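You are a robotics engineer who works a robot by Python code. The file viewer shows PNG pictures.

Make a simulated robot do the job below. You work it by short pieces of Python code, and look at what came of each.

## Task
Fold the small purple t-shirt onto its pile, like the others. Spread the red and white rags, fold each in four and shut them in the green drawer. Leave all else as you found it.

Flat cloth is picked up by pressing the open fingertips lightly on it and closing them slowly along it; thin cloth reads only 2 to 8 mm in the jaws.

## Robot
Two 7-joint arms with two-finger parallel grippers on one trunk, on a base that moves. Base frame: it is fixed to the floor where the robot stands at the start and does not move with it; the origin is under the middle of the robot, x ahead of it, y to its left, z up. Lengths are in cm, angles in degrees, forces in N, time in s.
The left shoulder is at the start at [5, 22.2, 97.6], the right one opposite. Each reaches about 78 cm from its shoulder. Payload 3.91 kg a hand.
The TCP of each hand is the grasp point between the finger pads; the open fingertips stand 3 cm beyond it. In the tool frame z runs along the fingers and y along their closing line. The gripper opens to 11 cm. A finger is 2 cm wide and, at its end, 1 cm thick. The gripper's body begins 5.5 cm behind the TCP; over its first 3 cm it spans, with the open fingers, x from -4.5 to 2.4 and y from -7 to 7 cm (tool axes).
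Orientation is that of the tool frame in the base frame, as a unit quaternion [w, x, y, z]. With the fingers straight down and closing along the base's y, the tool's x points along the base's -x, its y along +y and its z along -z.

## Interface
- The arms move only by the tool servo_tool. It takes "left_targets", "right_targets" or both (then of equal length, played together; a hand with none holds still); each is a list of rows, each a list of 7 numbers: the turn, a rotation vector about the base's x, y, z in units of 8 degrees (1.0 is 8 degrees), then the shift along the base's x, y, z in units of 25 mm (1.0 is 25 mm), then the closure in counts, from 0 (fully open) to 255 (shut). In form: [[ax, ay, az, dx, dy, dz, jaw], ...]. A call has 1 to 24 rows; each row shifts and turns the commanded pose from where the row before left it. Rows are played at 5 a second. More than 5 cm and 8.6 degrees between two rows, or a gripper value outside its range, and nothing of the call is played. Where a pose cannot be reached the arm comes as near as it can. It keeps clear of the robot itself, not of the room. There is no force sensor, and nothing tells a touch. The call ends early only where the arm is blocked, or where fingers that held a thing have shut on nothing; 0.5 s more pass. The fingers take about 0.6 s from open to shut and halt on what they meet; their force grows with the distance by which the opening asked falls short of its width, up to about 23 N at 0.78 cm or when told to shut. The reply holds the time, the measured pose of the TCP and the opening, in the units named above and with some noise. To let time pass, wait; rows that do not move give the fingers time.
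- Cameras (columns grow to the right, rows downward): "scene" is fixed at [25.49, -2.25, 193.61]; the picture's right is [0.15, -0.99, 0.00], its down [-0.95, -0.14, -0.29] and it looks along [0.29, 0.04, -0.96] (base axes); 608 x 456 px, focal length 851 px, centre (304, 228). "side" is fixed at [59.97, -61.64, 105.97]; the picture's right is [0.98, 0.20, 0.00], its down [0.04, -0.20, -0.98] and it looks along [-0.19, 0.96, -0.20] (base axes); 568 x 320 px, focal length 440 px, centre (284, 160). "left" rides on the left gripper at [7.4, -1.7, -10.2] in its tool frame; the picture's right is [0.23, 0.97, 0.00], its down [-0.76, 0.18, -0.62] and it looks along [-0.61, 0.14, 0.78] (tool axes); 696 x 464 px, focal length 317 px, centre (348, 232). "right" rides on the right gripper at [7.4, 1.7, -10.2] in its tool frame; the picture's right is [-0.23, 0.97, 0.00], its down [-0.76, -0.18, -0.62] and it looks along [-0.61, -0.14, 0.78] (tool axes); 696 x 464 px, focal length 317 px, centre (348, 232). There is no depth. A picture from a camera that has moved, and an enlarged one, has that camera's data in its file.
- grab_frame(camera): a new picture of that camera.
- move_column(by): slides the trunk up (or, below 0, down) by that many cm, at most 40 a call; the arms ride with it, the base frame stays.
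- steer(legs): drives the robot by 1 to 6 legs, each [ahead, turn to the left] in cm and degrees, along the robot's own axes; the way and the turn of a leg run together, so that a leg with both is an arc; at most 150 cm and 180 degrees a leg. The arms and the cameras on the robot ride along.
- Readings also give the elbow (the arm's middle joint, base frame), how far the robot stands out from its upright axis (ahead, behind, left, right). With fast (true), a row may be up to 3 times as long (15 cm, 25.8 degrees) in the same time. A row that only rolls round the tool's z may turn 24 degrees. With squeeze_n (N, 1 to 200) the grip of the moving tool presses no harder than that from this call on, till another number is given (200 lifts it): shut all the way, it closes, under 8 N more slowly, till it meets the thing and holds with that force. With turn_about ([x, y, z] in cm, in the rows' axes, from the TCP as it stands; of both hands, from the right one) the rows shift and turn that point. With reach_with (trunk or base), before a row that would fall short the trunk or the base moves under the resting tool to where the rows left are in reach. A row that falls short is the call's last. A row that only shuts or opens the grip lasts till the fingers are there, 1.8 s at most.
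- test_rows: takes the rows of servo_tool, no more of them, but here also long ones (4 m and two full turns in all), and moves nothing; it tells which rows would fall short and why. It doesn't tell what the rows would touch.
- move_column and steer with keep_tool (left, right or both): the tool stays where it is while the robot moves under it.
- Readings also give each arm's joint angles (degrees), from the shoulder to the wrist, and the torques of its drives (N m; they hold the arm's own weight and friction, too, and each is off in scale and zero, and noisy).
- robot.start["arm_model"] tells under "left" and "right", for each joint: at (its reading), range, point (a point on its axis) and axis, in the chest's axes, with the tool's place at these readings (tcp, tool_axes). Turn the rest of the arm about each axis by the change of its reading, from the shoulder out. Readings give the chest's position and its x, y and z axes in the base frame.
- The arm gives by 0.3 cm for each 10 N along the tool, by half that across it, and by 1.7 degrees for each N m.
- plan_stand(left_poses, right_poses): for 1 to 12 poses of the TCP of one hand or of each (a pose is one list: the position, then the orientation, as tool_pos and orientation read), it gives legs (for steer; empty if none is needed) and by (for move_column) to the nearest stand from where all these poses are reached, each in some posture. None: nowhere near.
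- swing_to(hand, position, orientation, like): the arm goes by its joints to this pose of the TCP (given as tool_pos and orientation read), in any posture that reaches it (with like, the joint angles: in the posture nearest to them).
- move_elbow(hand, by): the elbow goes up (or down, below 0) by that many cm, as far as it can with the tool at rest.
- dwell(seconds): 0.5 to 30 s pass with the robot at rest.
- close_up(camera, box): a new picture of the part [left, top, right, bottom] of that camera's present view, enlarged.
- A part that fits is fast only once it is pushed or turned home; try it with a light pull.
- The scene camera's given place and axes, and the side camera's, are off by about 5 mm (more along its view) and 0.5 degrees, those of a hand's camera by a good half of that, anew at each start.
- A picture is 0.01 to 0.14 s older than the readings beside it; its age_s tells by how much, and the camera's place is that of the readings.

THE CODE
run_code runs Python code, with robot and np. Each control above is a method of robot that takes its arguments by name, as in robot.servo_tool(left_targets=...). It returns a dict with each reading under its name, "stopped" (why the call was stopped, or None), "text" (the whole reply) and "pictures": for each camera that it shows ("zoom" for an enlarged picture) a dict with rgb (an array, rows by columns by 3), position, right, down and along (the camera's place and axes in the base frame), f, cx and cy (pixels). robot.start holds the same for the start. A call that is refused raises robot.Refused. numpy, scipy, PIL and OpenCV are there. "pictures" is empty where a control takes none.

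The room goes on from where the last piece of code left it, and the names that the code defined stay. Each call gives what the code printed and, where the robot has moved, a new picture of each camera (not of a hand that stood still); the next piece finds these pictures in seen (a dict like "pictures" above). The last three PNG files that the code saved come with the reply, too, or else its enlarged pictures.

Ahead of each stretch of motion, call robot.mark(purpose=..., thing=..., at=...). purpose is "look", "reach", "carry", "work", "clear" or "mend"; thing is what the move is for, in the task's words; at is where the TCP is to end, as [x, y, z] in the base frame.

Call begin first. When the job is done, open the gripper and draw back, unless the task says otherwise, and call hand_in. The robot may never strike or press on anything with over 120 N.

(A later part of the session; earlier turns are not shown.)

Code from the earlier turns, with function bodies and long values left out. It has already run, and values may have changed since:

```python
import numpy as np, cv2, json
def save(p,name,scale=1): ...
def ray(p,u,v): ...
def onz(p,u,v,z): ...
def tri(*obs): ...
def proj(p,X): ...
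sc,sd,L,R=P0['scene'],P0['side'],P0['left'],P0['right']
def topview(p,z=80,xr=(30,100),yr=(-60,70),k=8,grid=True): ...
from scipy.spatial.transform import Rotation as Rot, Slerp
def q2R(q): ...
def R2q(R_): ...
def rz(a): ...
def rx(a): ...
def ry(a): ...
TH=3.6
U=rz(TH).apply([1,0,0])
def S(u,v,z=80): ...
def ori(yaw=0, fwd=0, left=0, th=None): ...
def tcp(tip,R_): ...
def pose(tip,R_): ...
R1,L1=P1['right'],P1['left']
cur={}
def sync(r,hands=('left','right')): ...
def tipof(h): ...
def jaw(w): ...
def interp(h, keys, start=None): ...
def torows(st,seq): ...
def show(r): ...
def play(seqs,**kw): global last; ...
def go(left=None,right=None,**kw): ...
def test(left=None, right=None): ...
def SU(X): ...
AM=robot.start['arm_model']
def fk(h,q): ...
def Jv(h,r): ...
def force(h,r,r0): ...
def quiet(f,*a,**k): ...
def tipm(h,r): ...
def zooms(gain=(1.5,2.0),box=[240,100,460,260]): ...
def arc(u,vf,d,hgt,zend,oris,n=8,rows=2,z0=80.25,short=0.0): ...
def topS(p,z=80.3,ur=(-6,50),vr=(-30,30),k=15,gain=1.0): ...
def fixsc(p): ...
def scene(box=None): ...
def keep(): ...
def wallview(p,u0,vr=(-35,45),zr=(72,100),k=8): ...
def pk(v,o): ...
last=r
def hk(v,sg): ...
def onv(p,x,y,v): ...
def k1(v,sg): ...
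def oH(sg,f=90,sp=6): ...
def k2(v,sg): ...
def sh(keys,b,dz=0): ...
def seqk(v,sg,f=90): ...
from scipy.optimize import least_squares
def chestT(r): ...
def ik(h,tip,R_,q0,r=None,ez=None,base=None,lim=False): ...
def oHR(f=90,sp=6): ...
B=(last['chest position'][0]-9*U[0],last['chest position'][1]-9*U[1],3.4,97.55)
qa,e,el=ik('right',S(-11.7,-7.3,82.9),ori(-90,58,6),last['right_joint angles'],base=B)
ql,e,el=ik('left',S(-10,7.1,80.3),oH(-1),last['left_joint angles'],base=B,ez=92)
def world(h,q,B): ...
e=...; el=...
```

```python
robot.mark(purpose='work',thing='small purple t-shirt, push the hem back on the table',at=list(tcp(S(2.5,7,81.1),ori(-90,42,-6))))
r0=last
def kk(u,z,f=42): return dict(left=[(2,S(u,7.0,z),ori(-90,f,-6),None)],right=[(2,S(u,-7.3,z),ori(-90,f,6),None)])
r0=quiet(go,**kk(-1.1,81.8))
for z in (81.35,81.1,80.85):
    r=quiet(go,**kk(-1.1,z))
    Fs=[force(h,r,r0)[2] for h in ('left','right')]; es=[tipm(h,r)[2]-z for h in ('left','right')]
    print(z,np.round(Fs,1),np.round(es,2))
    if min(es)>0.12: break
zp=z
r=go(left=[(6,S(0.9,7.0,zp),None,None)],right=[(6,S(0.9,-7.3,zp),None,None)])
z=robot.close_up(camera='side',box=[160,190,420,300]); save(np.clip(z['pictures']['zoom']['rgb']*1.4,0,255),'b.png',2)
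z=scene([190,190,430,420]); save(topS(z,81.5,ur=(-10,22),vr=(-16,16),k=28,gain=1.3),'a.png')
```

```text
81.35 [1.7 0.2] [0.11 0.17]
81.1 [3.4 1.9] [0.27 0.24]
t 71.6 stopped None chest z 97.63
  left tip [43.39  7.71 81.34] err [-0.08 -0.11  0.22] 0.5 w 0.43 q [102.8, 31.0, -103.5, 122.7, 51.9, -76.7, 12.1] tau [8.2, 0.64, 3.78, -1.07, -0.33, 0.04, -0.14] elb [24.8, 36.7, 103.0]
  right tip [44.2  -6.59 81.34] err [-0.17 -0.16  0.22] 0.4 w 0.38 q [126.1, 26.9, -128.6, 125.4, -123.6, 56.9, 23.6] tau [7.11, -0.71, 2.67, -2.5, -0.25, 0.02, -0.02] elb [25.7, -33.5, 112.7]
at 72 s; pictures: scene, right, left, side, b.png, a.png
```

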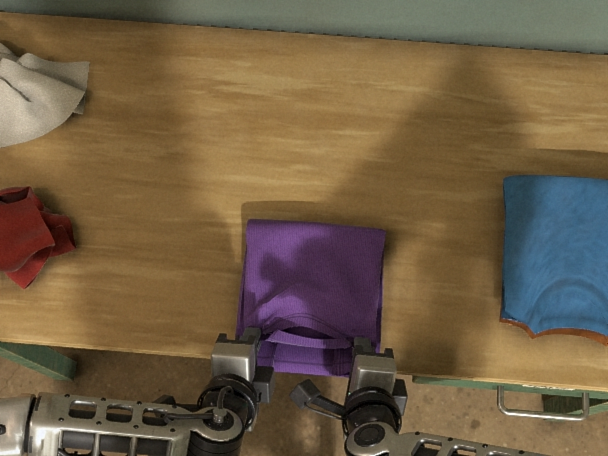

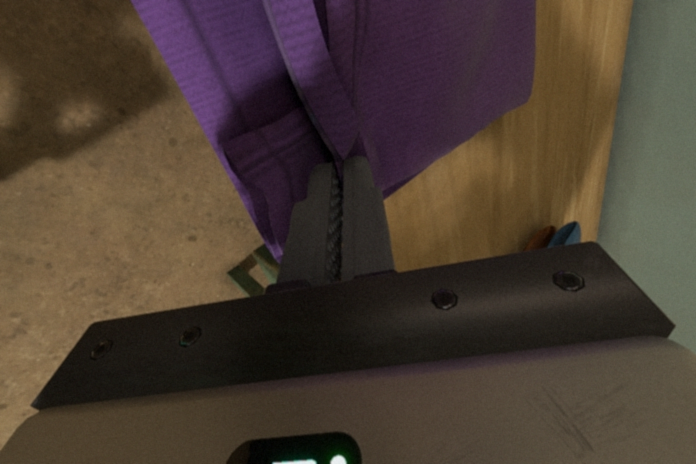

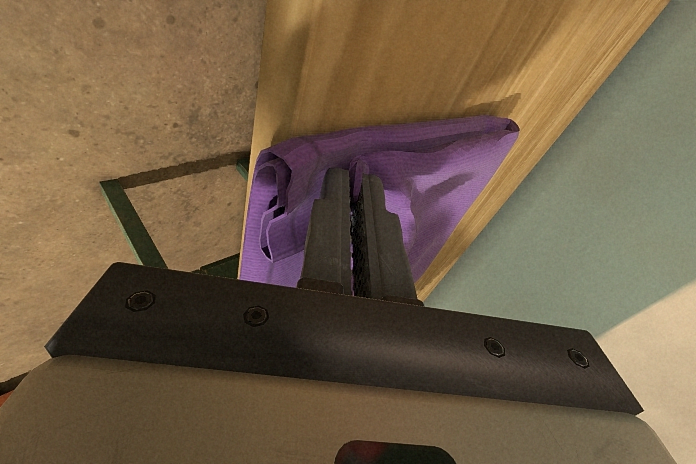

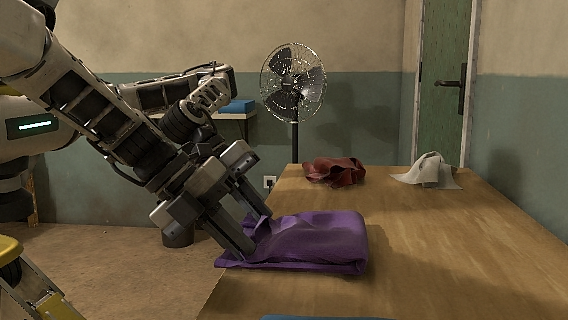

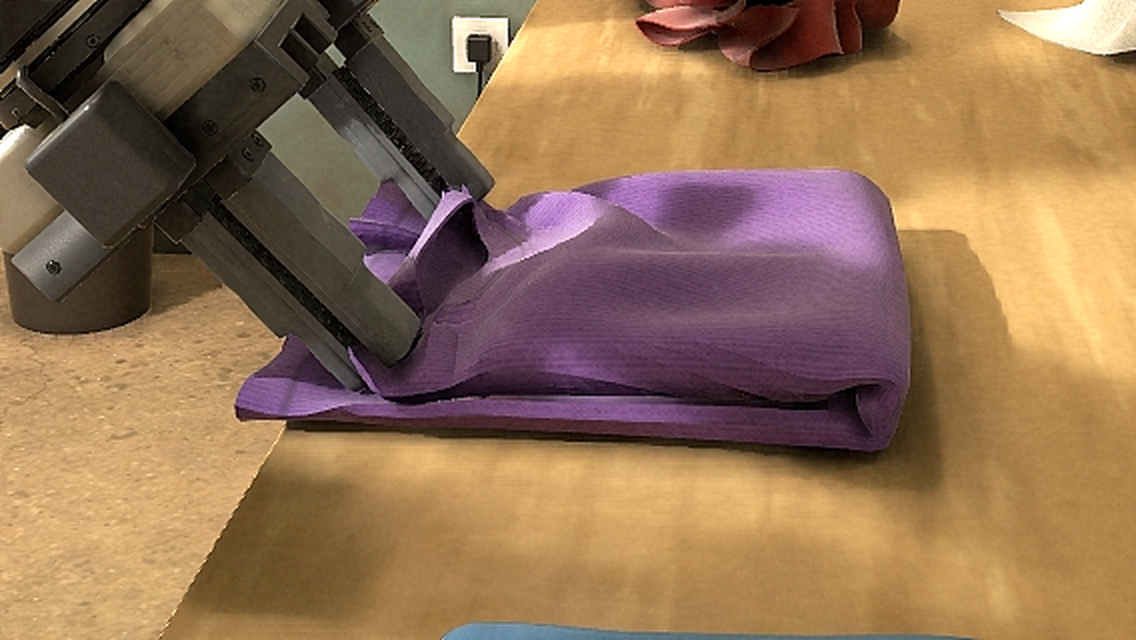

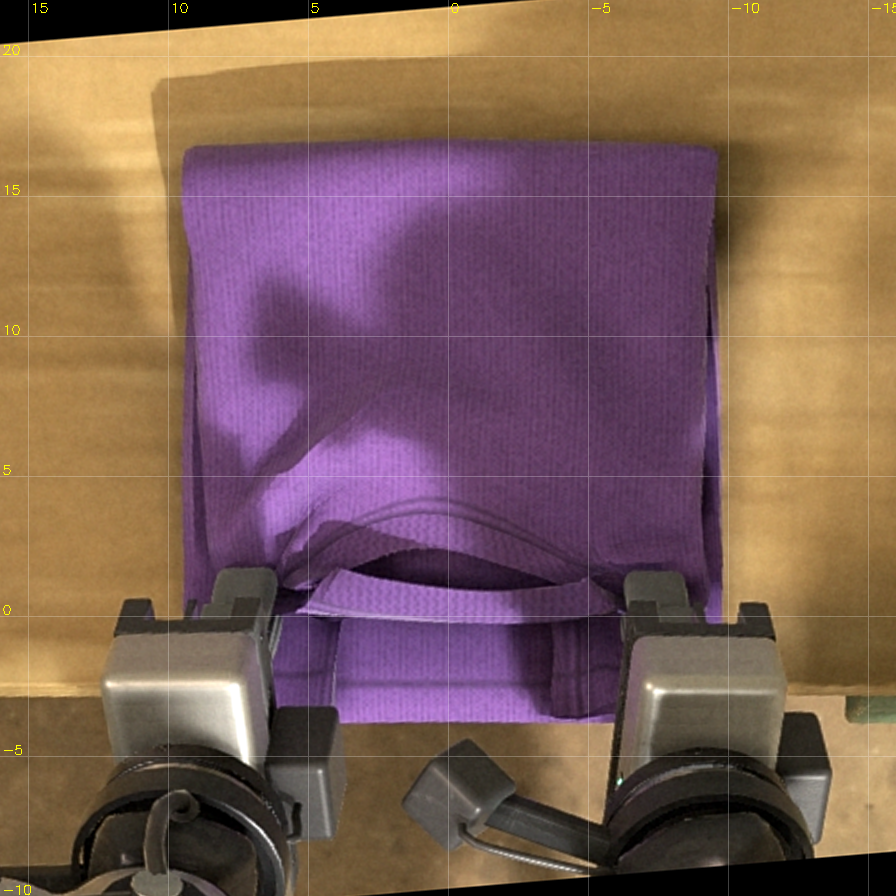

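```python
def k1(v,sg): return [(2,S(0.7,v,82.4),ori(-90,46,sg*6),None),(3,S(-0.8,v,82.5),ori(-90,55,sg*6),None)]
def k2(v,sg): return [(3,S(-1.0,v,82.8),ori(-90,55,sg*6),2.4),(3,S(-6.0,v,83.0),ori(-90,50,sg*6),3.0),(5,S(-4.5,v,87),ori(-90,22,sg*6),6.5)]
t=test(k1(7,-1)+k2(7.1,-1),k1(-7.3,1)+k2(-7.3,1))
if 'every row' in t['text']:
    robot.mark(purpose='work',thing='small purple t-shirt, lay the shoulders on the hem',at=list(tcp(S(-0.8,7,82.5),ori(-90,55,-6))))
    r=quiet(go,left=k1(7,-1),right=k1(-7.3,1))
    robot.mark(purpose='reach',thing='small purple t-shirt, near corners of the folded packet',at=list(tcp(S(-4.5,7.1,87),ori(-90,22,-6))))
    r=go(left=k2(7.1,-1),right=k2(-7.3,1))
    z=robot.close_up(camera='side',box=[160,190,420,300]); save(np.clip(z['pictures']['zoom']['rgb']*1.4,0,255),'b.png',2)
    z=scene([190,190,430,420]); save(topS(z,81.5,ur=(-10,22),vr=(-16,16),k=28,gain=1.3),'a.png')
```

```text
every row is in reach
t 76.2 stopped None chest z 97.67
  left tip [38.11  7.49 87.  ] err [ 0.05 -0.09  0.  ] 0.5 w 6.53 q [107.6, 32.7, -89.3, 117.3, 86.4, -84.3, -3.3] tau [11.31, -0.55, 5.56, -1.35, -0.63, 0.19, -0.21] elb [23.7, 37.4, 105.6]
  right tip [38.94 -6.96 87.09] err [-0.04 -0.19  0.08] 0.3 w 6.48 q [133.5, 32.8, -117.9, 119.9, -80.8, 62.2, -7.3] tau [8.09, -0.85, 3.75, -3.78, -0.24, -0.14, -0.03] elb [22.6, -36.2, 114.9]
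at 76 s; pictures: scene, right, left, side, b.png, a.png
```

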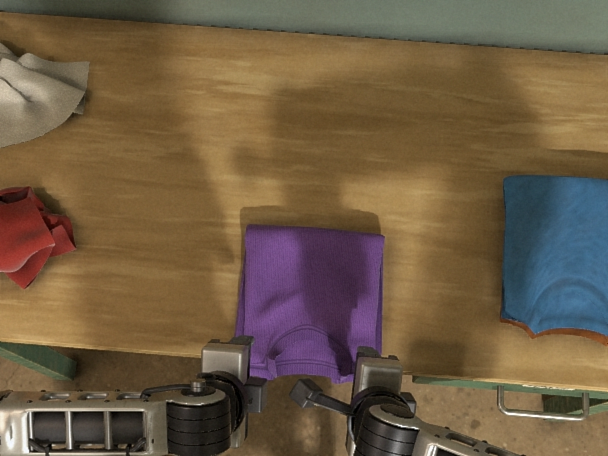

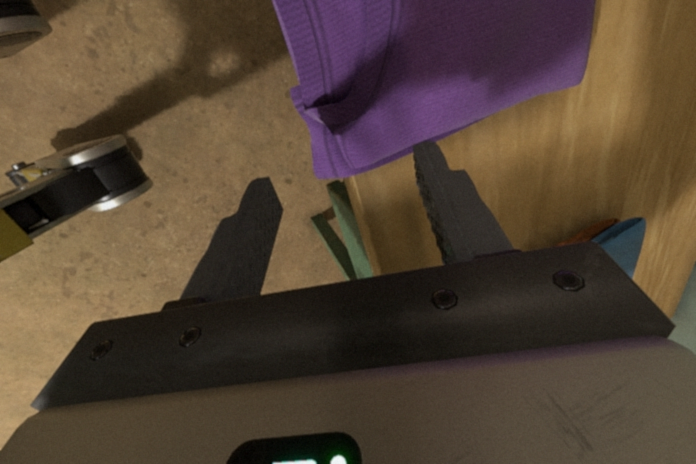

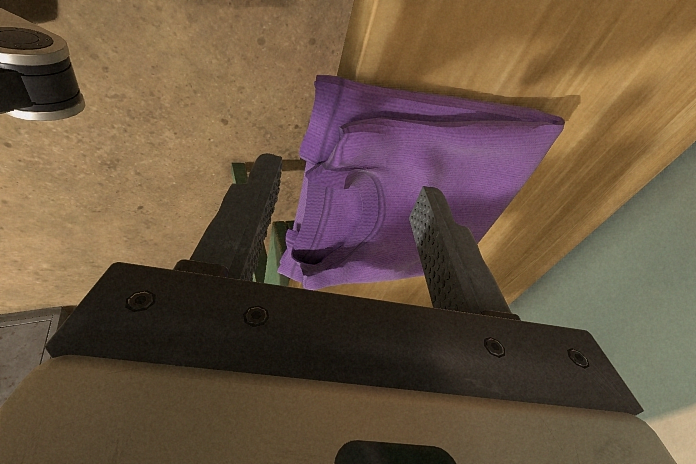

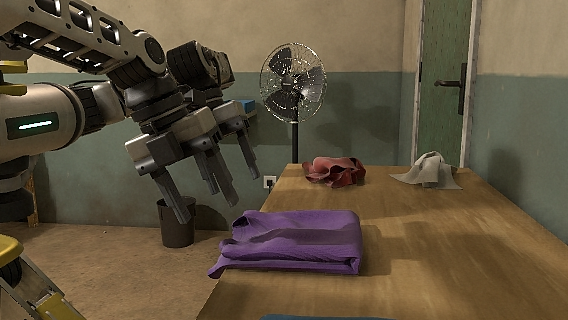

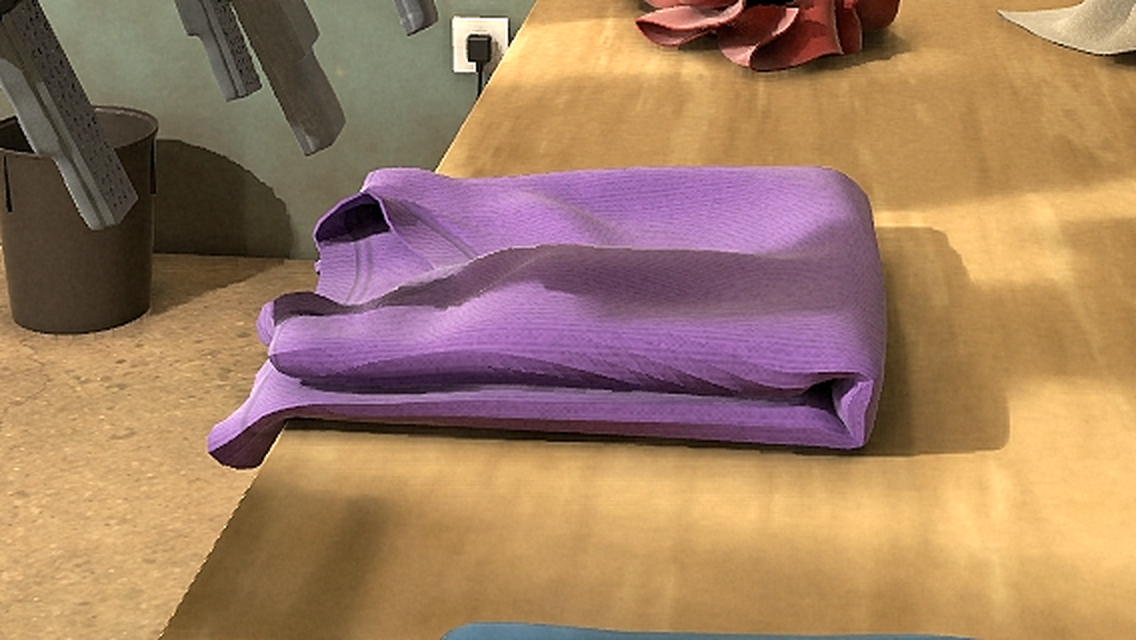

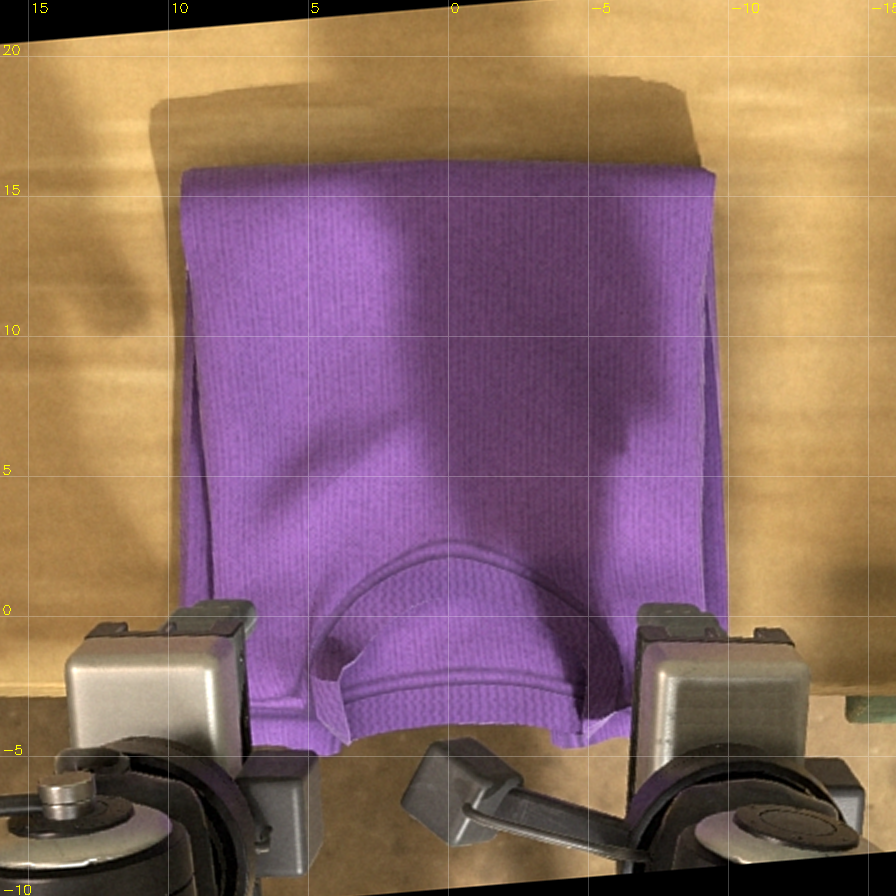

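```python
keep()
def byin(u,v,z,f,w,sg):
    R_=ori(-90,f,sg*6); return S(u,v,z)-R_.apply([0,1,0])*w/2,R_,w
print(ori(-90,12,-6).apply([0,1,0]))
VL,VR=6.9,-7.4
def kin(n,u,z,f,w): return (n,)+byin(u,VL,z,f,w,-1),(n,)+byin(u,VR,z,f,w,1)
def goin(*ks,**kw):
    k=[kin(*a) for a in ks]; return go(left=[a[0] for a in k],right=[a[1] for a in k],**kw)
robot.mark(purpose='reach',thing='small purple t-shirt, near corners of the folded packet',at=list(tcp(*byin(0.6,VL,81,12,7.5,-1)[:2])))
r0=quiet(goin,(4,0.5,84.5,13,7.5),(3,0.5,81.8,12,7.5))
for z in (81.3,81.0,80.75,80.5):
    r=quiet(goin,(1,0.5,z,12,7.5))
    Fs=[force(h,r,r0)[2] for h in ('left','right')]; es=[tipm(h,r)[2]-tipof(h)[2] for h in ('left','right')]
    print(z,np.round(Fs,1),np.round(es,2))
    if min(es)>0.14: break
zp=z
robot.mark(purpose='work',thing='small purple t-shirt, pinch all layers at the near corners',at=list(tcp(*byin(2.0,VL,zp,12,1,-1)[:2])))
r=goin((4,2.0,zp,12,7.5))
z=robot.close_up(camera='side',box=[170,200,330,300]); save(np.clip(z['pictures']['zoom']['rgb']*1.4,0,255),'b.png',2)
```

```text
[0.97485284 0.0831082  0.20677273]
81.3 [2.  0.2] [0.06 0.09]
81.0 [0.7 0.6] [0.07 0.11]
80.75 [2.5 1.8] [0.14 0.13]
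80.5 [5.4 3. ] [0.28 0.29]
t 81.9 stopped None chest z 97.59
  left tip [40.82  7.31 80.  ] err [-0.1  -0.18  0.27] 0.5 w 7.51 q [99.1, 29.8, -93.7, 105.7, 87.5, -79.7, -12.8] tau [9.79, -0.05, 4.33, -0.89, -0.24, 0.2, -0.15] elb [25.4, 36.2, 101.7]
  right tip [41.69 -6.73 80.03] err [-0.13 -0.12  0.3 ] 0.5 w 7.56 q [121.5, 29.2, -120.8, 108.3, -77.7, 59.6, -17.7] tau [7.95, -0.85, 3.08, -2.75, -0.02, -0.13, 0.01] elb [26.5, -34.4, 110.7]
at 82 s; pictures: scene, right, left, side, b.png
```

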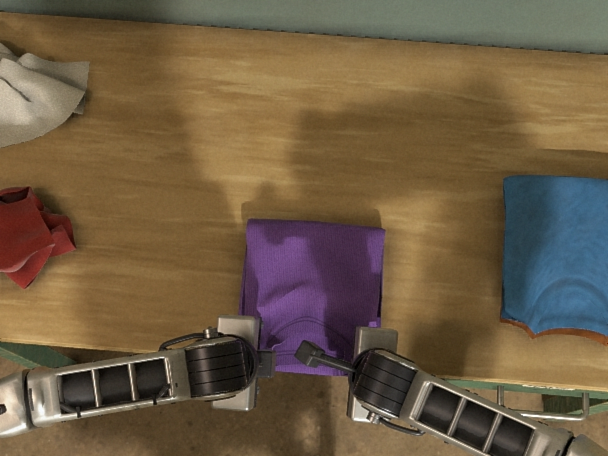

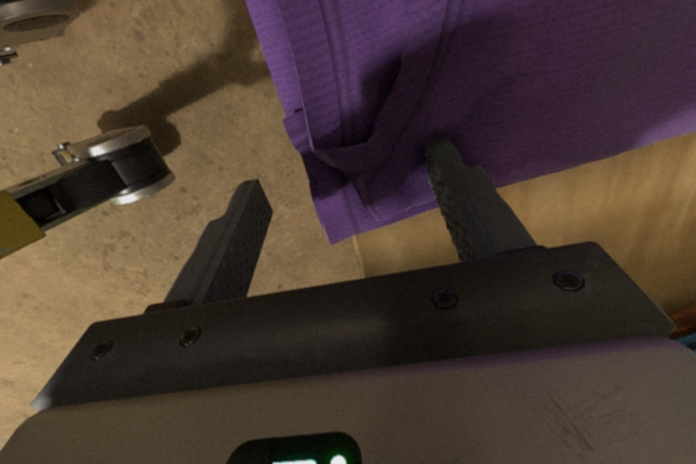

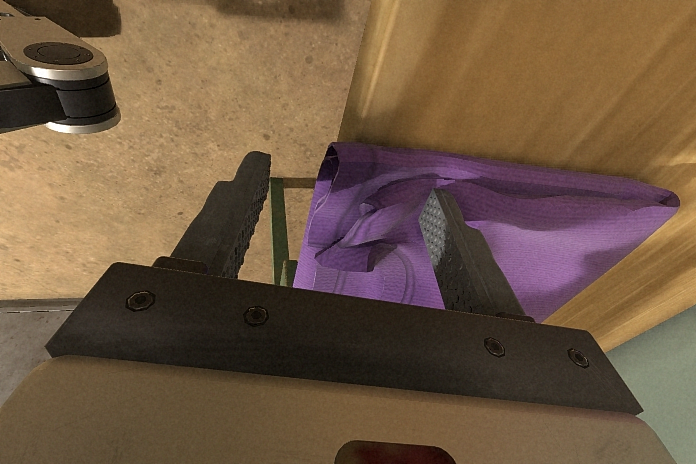

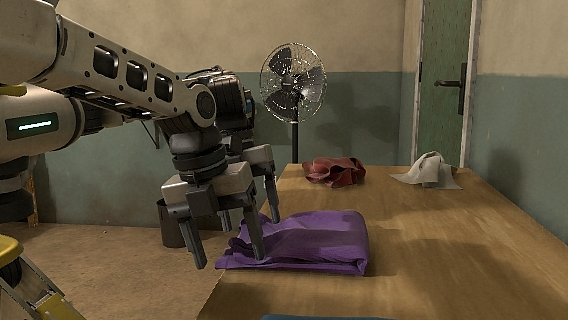

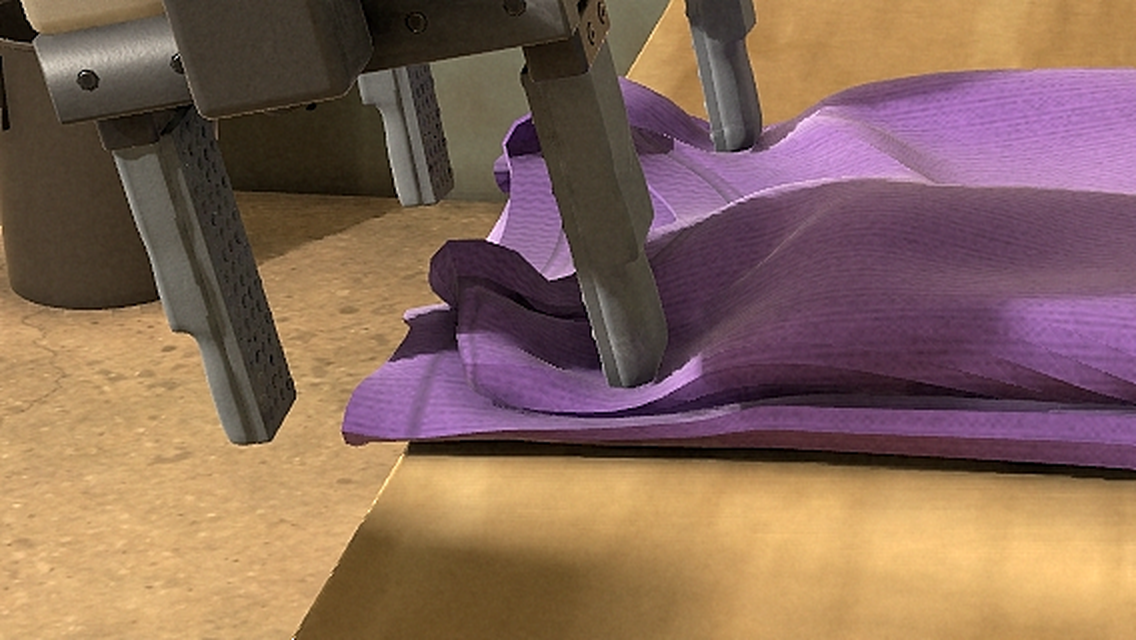

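```python
r=goin((3,2.0,80.52,11,6.1),(2,2.0,80.55,8,5.3),(2,2.0,80.55,6,5.0),(1,2.0,80.55,6,5.0),(5,1.9,80.55,8,3.0),(5,1.7,80.6,14,1.3),(2,1.3,80.65,15,0.0),(1,1.3,80.65,15,0.0))
zooms(gain=(1.5,1.8),box=[200,60,500,280])
z=robot.close_up(camera='side',box=[170,200,330,300]); save(np.clip(z['pictures']['zoom']['rgb']*1.4,0,255),'c.png',2)
```

```text
t 86.4 stopped None chest z 97.68
  left tip [43.78  7.57 80.82] err [-0.06 -0.16  0.17] 0.9 w 0.89 q [99.8, 28.7, -94.2, 100.7, 86.6, -78.4, -16.5] tau [11.66, 0.78, 5.08, -1.34, -0.58, 0.08, -0.18] elb [25.6, 35.7, 102.2]
  right tip [44.61 -6.61 80.92] err [-0.16 -0.1   0.27] 0.3 w 0.74 q [120.6, 28.1, -120.2, 103.4, -78.8, 59.8, -20.2] tau [8.98, -0.59, 3.32, -2.98, -0.24, 0.17, -0.05] elb [26.8, -33.8, 110.6]
at 86 s; pictures: scene, right, left, side, a.png, b.png, c.png
```

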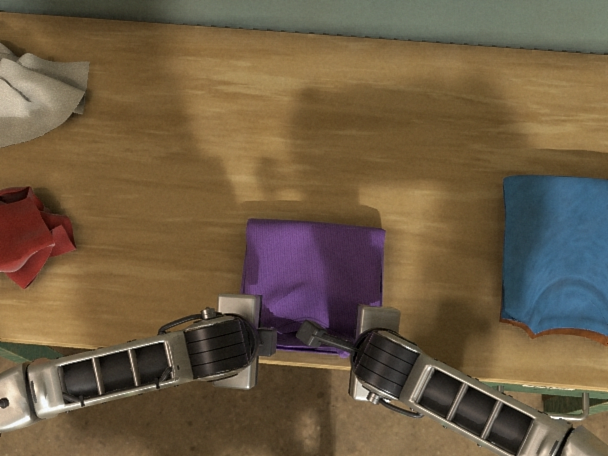

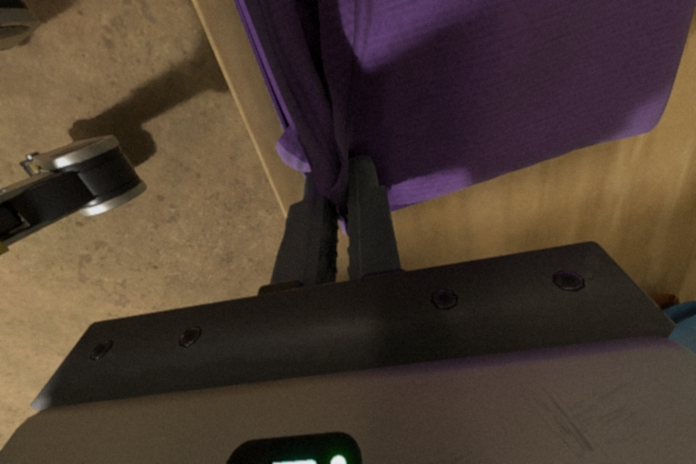

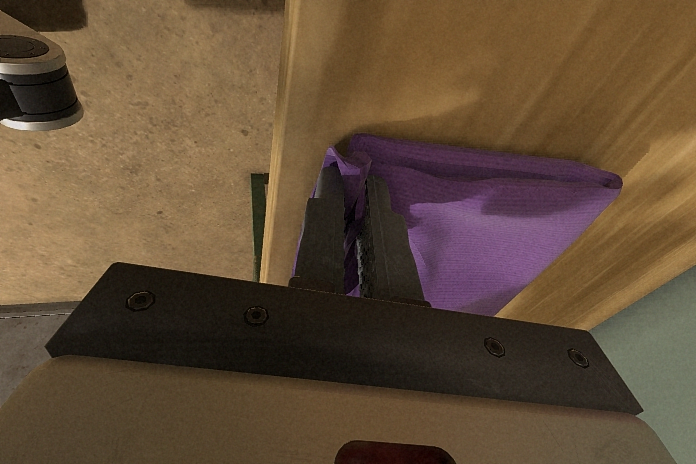

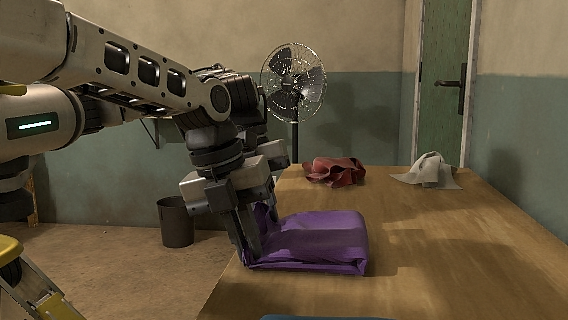

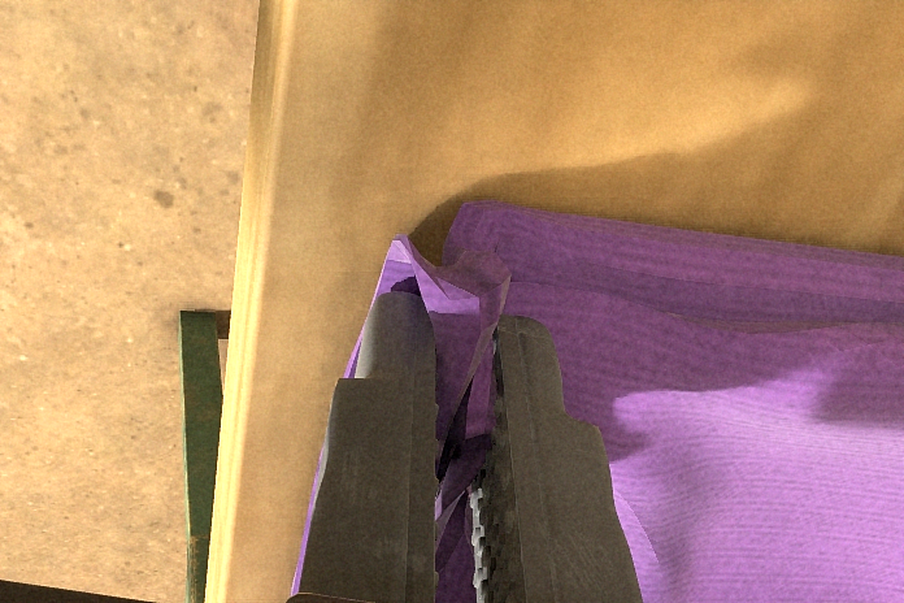

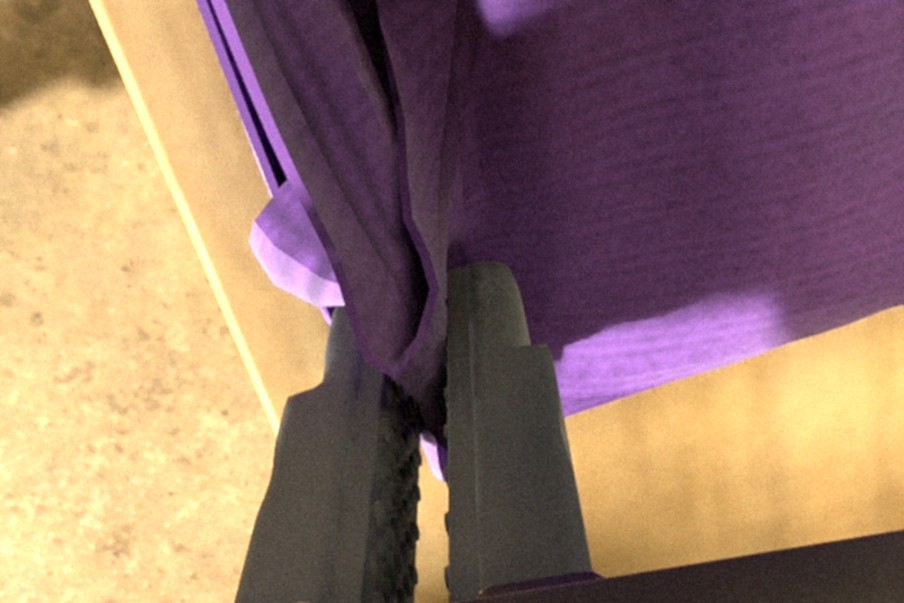

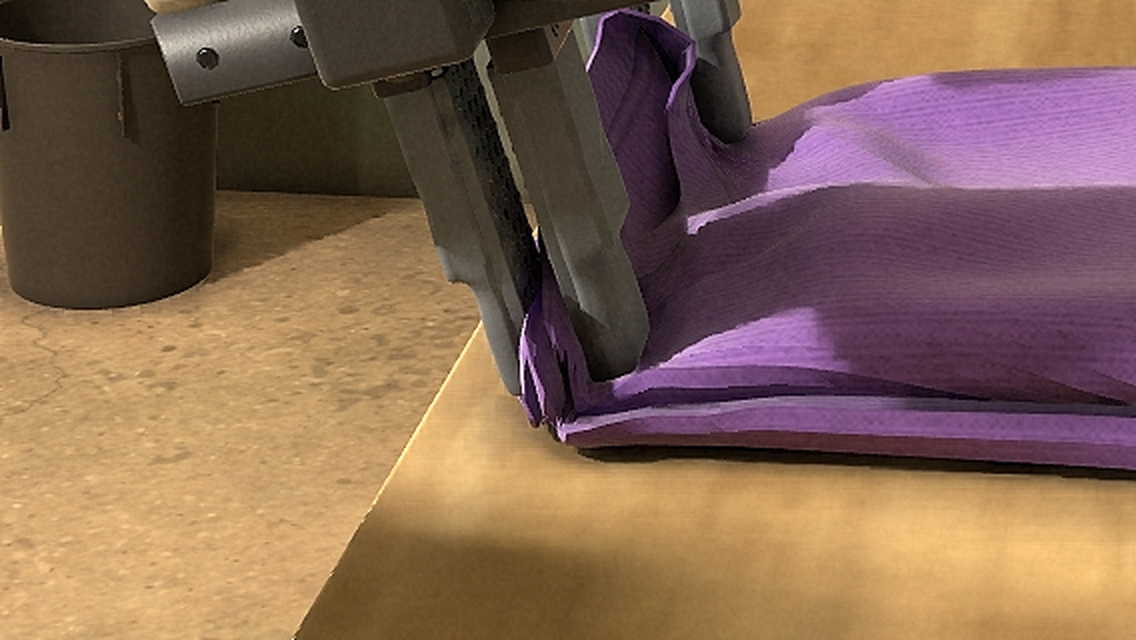

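```python
keep()
a=topS(fixsc(sc),83,ur=(-2,32),vr=(-50,-20),k=20,gain=1.2); b=topS(R1,83,ur=(-2,32),vr=(-50,-20),k=20,gain=1.4)
save(np.hstack([a,b]),'a.png')
def arcend(B,d,a):
    h=np.radians(B[2]);t=np.radians(a); ch=d if abs(t)<1e-6 else 2*d/t*np.sin(t/2)
    return (B[0]+ch*np.cos(h+t/2),B[1]+ch*np.sin(h+t/2),B[2]+a,B[3])
B0=(last['chest position'][0],last['chest position'][1],last['robot x, y, heading'][2],last['chest position'][2]);print(B0)
for d,a in ((24,-33),(20,-33),(20,-40),(22,-26)):
    B=arcend(B0,d,a);print('base',np.round(B,1))
    for h,v,sg in (('left',-28.1,-1),('right',-42.4,1)):
        q=last[h+'_joint angles']
        for u,z,f in ((24,103,25),(18,95,35),(10,84.5,50),(4,85,50)):
            q,e,el=ik(h,S(u,v,z),ori(-90,f,sg*6,th=5),q,base=B,lim=True); print('  ',h,u,q,e,el)
```

```text
(-4.01, -0.88, 3.3, 97.68)
base [ 19.   -6.3 -29.7  97.7]
   left 24 [ 123.   14.  -90.   72.   93. -102.    1.] 0.0 [ 58.   3. 114.]
   left 18 [ 120.   13.  -95.   96.   85. -100.   26.] 0.0 [ 59.   2. 112.]
   left 10 [ 114.   -5. -105.  109.   75. -106.   56.] 0.0 [ 56.  -7. 109.]
   left 4 [ 114.  -13. -100.  108.   81. -111.   63.] 0.0 [ 53. -10. 109.]
   right 24 [120.   8. -99.  41. -61.  85. -89.] 0.0 [ 34. -43. 112.]
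   right 18 [ 118.   35. -102.   89.  -73.   61.  -69.] 0.0 [ 24. -53. 109.]
   right 10 [ 103.   61. -103.  124. -113.   40.  -46.] 0.0 [ 14. -58. 101.]
   right 4 [ 105.   73. -103.  135. -110.   42.  -50.] 0.0 [  7. -57. 100.]
base [ 15.2  -5.4 -29.7  97.7]
   left 24 [ 121.   11.  -91.   61.   90. -101.   -7.] 0.0 [ 54.   2. 113.]
   left 18 [118.  14. -95.  90.  82. -98.  19.] 0.0 [ 56.   3. 111.]
   left 10 [ 111.   -1. -106.  105.   69. -104.   49.] 0.0 [ 54.  -4. 108.]
   left 4 [ 111.   -8. -101.  106.   75. -110.   56.] 0.0 [ 51.  -7. 108.]
   right 24 [ 116.   -8. -100.    8.  -60.   89. -103.] 0.85 [ 34. -35. 110.]
   right 18 [ 117.   29. -103.   78.  -70.   60.  -75.] 0.0 [ 23. -50. 109.]
   right 10 [ 103.   54. -104.  115. -110.   38.  -49.] 0.0 [ 13. -56. 101.]
   right 4 [ 105.   66. -104.  127. -109.   40.  -50.] 0.0 [  7. -57. 101.]
base [ 14.8  -6.5 -36.7  97.7]
   left 24 [ 123.   24.  -92.   73.   90. -103.   -2.] 0.0 [ 57.   2. 113.]
   left 18 [ 119.   25.  -96.   99.   82. -101.   23.] 0.0 [ 58.   2. 111.]
   left 10 [ 110.    9. -106.  114.   70. -108.   54.] 0.0 [ 56.  -6. 108.]
   left 4 [ 110.    0. -102.  114.   76. -114.   62.] 0.0 [ 53. -10. 108.]
   right 24 [ 116.  -15.  -98.    8.  -59.   84. -103.] 2.74 [ 32. -35. 110.]
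   right 18 [ 115.   16. -102.   68.  -66.   59.  -80.] 0.0 [ 23. -48. 110.]
   right 10 [ 101.   42. -101.  109. -108.   37.  -50.] 0.0 [ 13. -56. 102.]
   right 4 [ 103.   53. -102.  121. -109.   39.  -49.] 0.0 [  7. -57. 101.]
base [ 17.5  -4.6 -22.7  97.7]
   left 24 [121.  -1. -90.  53.  91. -99.  -9.] 0.0 [ 53.   2. 113.]
   left 18 [118.   2. -94.  83.  83. -96.  18.] 0.0 [ 55.   3. 112.]
   left 10 [ 113.  -12. -105.   99.   71. -101.   48.] 0.0 [ 52.  -4. 108.]
   left 4 [ 114.  -19. -100.   99.   76. -106.   54.] 0.0 [ 50.  -6. 108.]
   right 24 [ 121.   18. -101.   45.  -62.   85.  -88.] 0.0 [ 34. -43. 112.]
   right 18 [ 120.   45. -104.   91.  -75.   62.  -69.] 0.0 [ 24. -53. 109.]
   right 10 [ 108.   71. -108.  125. -111.   40.  -49.] 0.0 [ 13. -57. 101.]
   right 4 [ 110.   84. -107.  135. -107.   43.  -55.] 0.0 [  7. -56.  99.]
at 86 s; pictures: a.png
```

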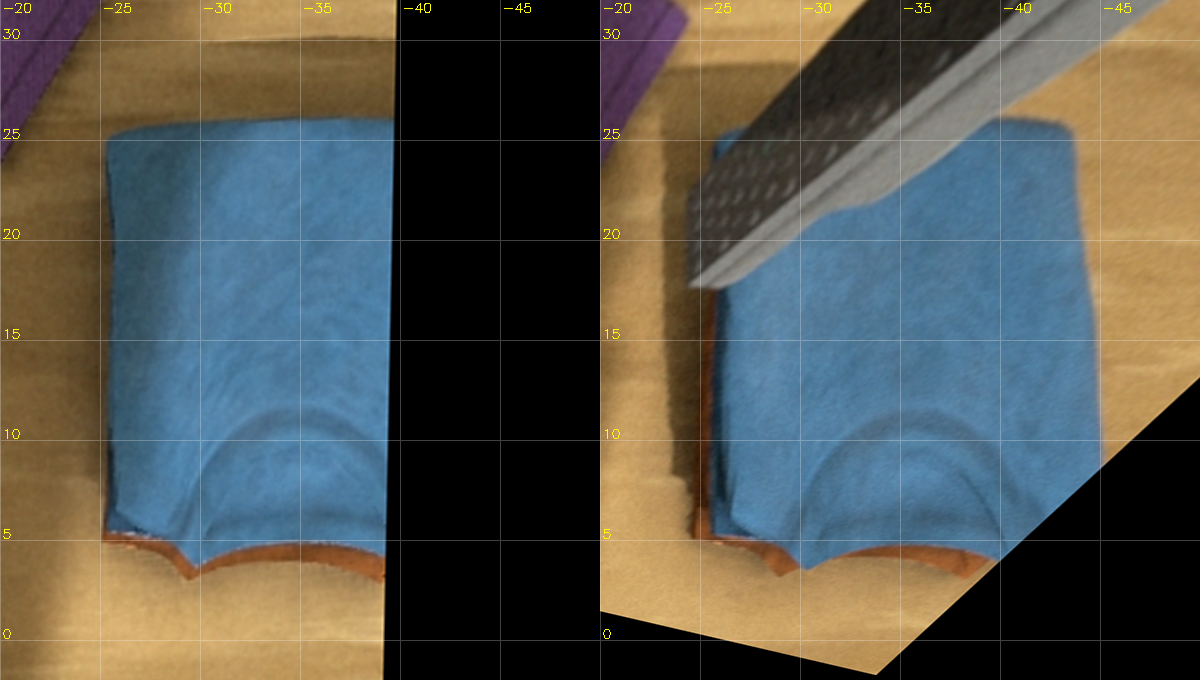

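```python
def two(n,u,v,z,f,w=None,th=TH,half=7.15):
    c=S(u,v,z); d=rz(th).apply([0,half,0])
    return (n,c+d,ori(-90,f,-6,th=th),w),(n,c-d,ori(-90,f,6,th=th),w)
def keys2(*ks):
    k=[two(*a) for a in ks]; return [a[0] for a in k],[a[1] for a in k]
lk,rk=keys2((4,2.3,-0.25,85,24),(4,6.0,-0.25,92.5,28),(4,9,-0.5,98,25),(3,9,-1.0,103,22))
t=test(lk,rk)
if 'every row' in t['text']:
    robot.mark(purpose='carry',thing='small purple t-shirt onto its pile',at=list(tcp(S(9.9,-28,84.5),ori(-90,50,-6))))
    r=go(left=lk,right=rk)
    z=robot.close_up(camera='side',box=[200,70,420,290]); save(np.clip(z['pictures']['zoom']['rgb']*1.4,0,255),'c.png',2)
```

```text
every row is in reach
t 89.9 stopped None chest z 97.63
  left tip [ 51.54   7.26 103.05] err [-0.05 -0.22  0.05] 0.4 w 0.84 q [117.4, 13.8, -83.2, 62.8, 94.8, -95.1, -37.7] tau [13.37, 2.48, 4.52, -1.18, -0.62, 0.42, -0.16] elb [25.3, 28.3, 111.4]
  right tip [ 52.43  -6.92 103.13] err [-0.07 -0.13  0.13] 0.4 w 0.74 q [131.6, 19.0, -109.0, 67.2, -64.6, 82.4, -44.0] tau [9.92, 0.53, 3.12, -3.63, -0.48, -0.41, 0.01] elb [24.7, -29.4, 116.2]
at 91 s; pictures: scene, right, left, side, c.png
```

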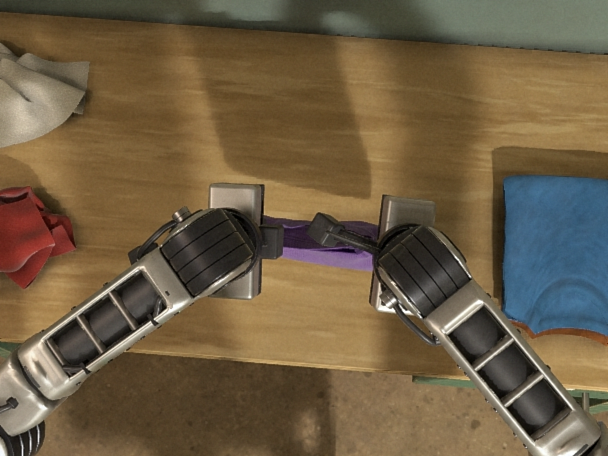

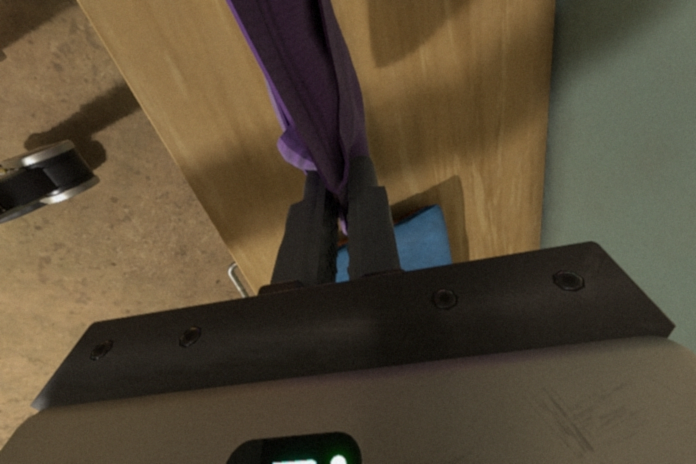

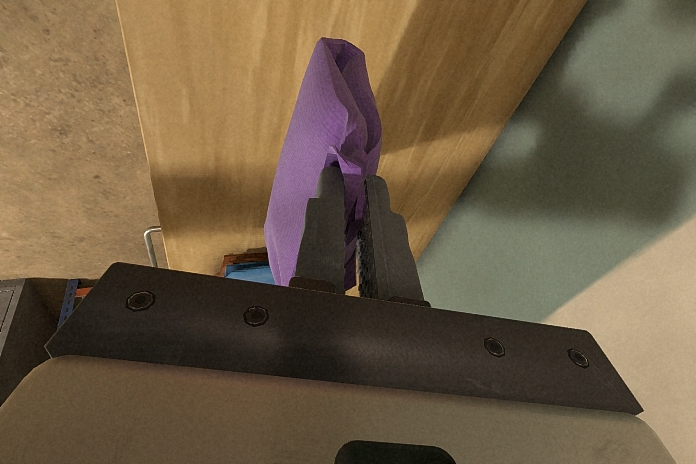

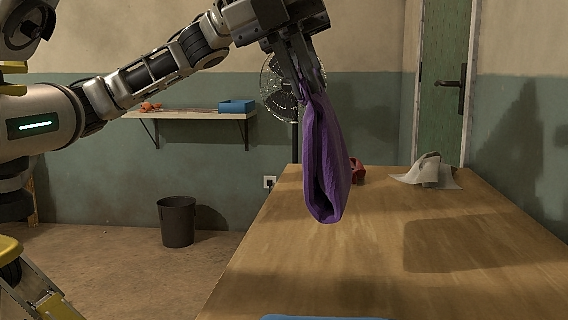

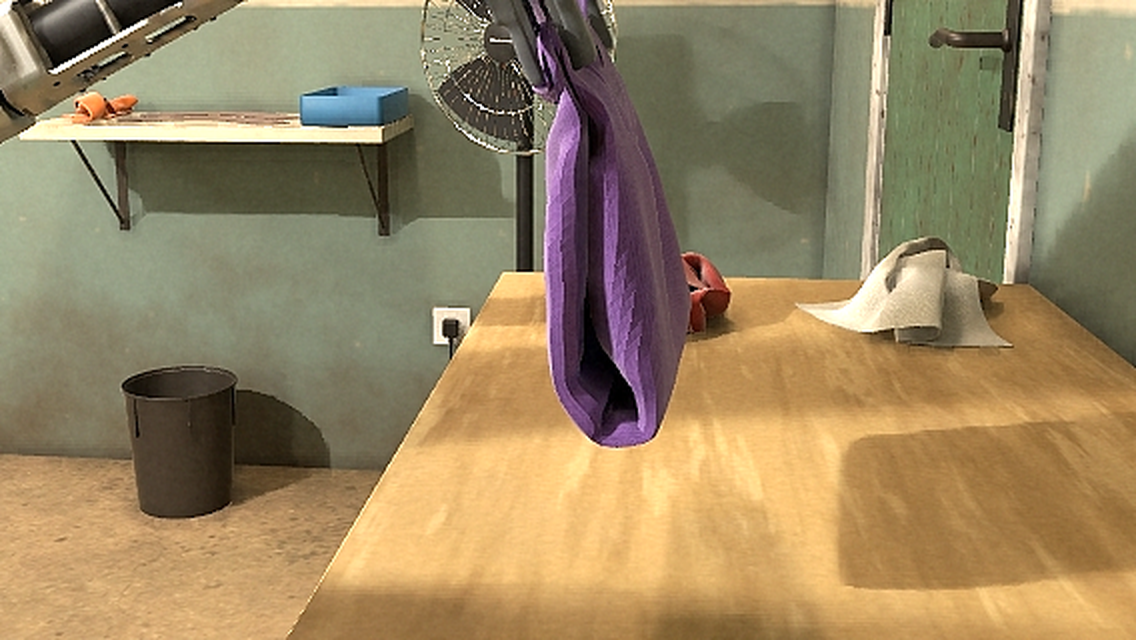

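```python
keep()
print(onv(seen['side'],327,223,-10.3),onv(seen['side'],305,200,-10.3),onv(seen['side'],338,205,-10.3))
r=robot.steer(legs=[[23,-30]]); last=r; sync(r); show(r); print(r['robot x, y, heading'],r['chest position'])
print([SU(tipof(h)) for h in cur])
```

```text
[ 11.25 -10.3   86.88] [  8.43 -10.3   89.79] [ 12.57 -10.3   89.31]
t 92.9 stopped None chest z 97.63
  left tip [ 69.79 -26.39 103.02] err [0. 0. 0.] 0.0 w 0.84 q [117.3, 14.0, -83.1, 62.9, 94.8, -94.9, -38.1] tau [14.25, 1.7, 4.56, -1.02, -0.48, 0.32, -0.26] elb [57.8, 5.0, 111.3]
  right tip [ 63.35 -39.09 103.04] err [0. 0. 0.] 0.0 w 0.74 q [131.6, 19.1, -109.0, 67.4, -64.7, 82.3, -43.9] tau [10.01, 0.49, 3.29, -4.36, -0.32, -0.33, 0.02] elb [28.0, -44.5, 116.2]
[17.67, -5.22, -27.0] [17.7, -5.41, 97.63]
[array([ 25.03, -28.82, 103.02]), array([ 17.8 , -41.09, 103.04])]
at 93 s; pictures: scene, right, left, side
```

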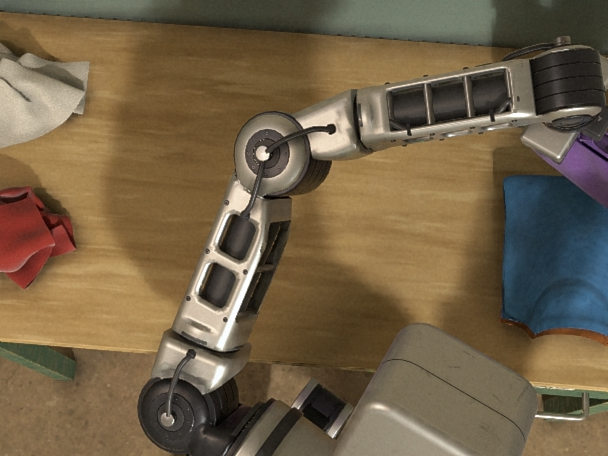

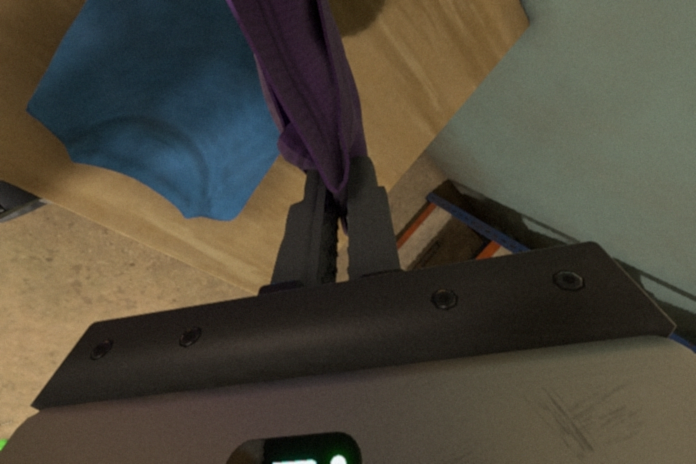

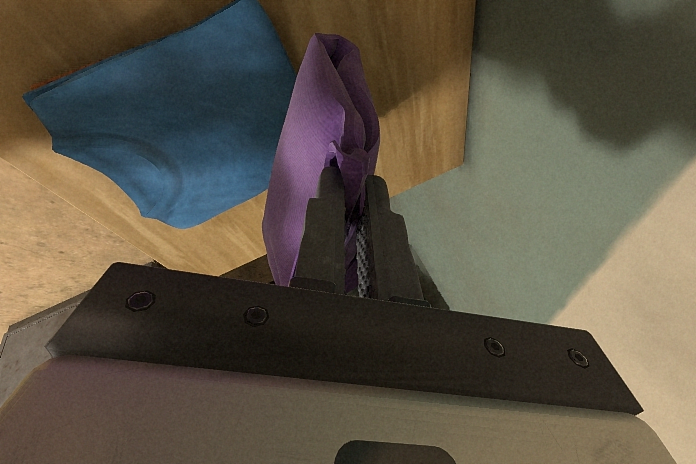

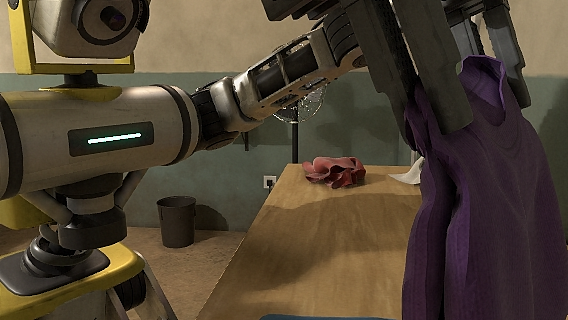

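```python
keep()
a=topS(seen['left'],83,ur=(-2,32),vr=(-50,-20),k=20,gain=1.4); b=topS(seen['right'],83,ur=(-2,32),vr=(-50,-20),k=20,gain=1.6)
save(np.hstack([a,b]),'a.png')
print(tri((seen['left'],140,215),(seen['right'],186,217)),tri((seen['left'],52,150),(seen['right'],72,160)))
VC=-35.2
KS=[(3,22.5,VC,103,24,None,-16),(3,23.6,VC,102.5,25,None,-4),(3,24.5,VC,101,26,None,4.0),(2,23.5,VC,99.2,28,None,4.0),(4,17.5,VC,96.8,35,None,4.0),(4,12,VC,91.5,45,None,4.0),(4,9.8,VC,85.5,52,None,4.0)]
lk,rk=keys2(*KS); t=test(lk,rk)
```

```text
(array([ 49.99, -38.2 ,  84.12]), [0.1, 0.1]) (array([ 49.23, -28.61,  84.45]), [0.02, 0.02])
every row is in reach
at 94 s; pictures: scene, side, a.png
```

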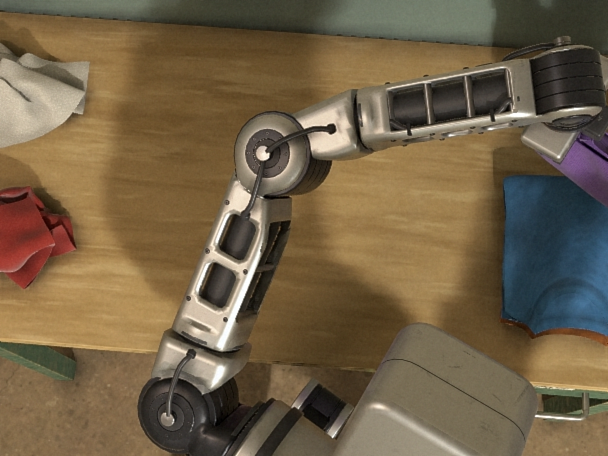

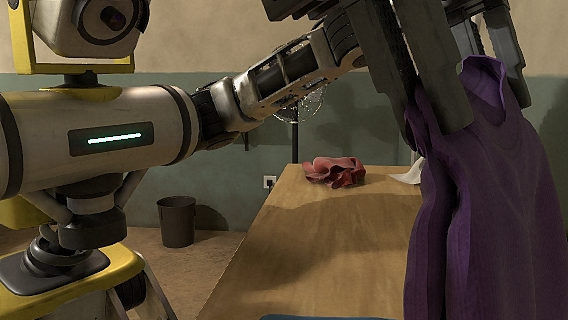

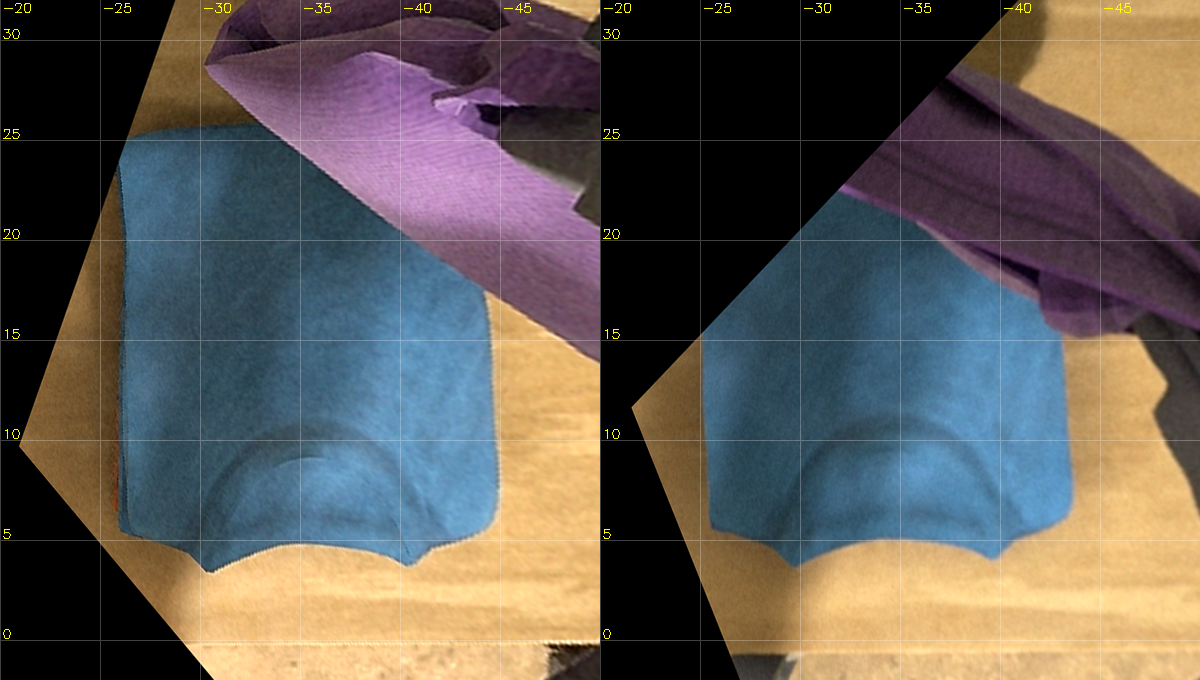

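```python
KS=[(3,22.3,VC,103,24,None,-16),(3,23.3,VC,102.5,25,None,-4),(3,24.3,VC,101.3,26,None,4.6),(3,23.8,VC,99.4,28,None,4.6),(4,17.7,VC,97.0,35,None,4.6),(4,12.2,VC,91.8,45,None,4.6),(4,10.2,VC,86.0,52,None,4.6)]
lk,rk=keys2(*KS)
r=go(left=lk,right=rk)
z=scene([440,140,608,380]); save(topS(z,85,ur=(-2,32),vr=(-45,-18),k=24,gain=1.3),'a.png')
```

```text
t 99.0 stopped None chest z 97.69
  left tip [ 54.85 -26.58  86.02] err [0.03 0.01 0.01] 0.5 w 0.82 q [118.3, -7.6, -107.1, 104.8, 75.5, -100.9, 52.1] tau [10.03, 4.44, 4.81, -1.57, -0.57, -0.5, -0.25] elb [52.8, -4.9, 111.0]
  right tip [ 55.97 -40.76  86.08] err [0.01 0.05 0.07] 0.2 w 0.72 q [113.8, 62.4, -113.6, 123.5, -112.5, 35.9, -43.3] tau [7.77, -2.22, 4.22, -1.65, -0.37, -0.52, -0.03] elb [13.4, -56.8, 103.2]
at 99 s; pictures: scene, right, left, side, a.png
```

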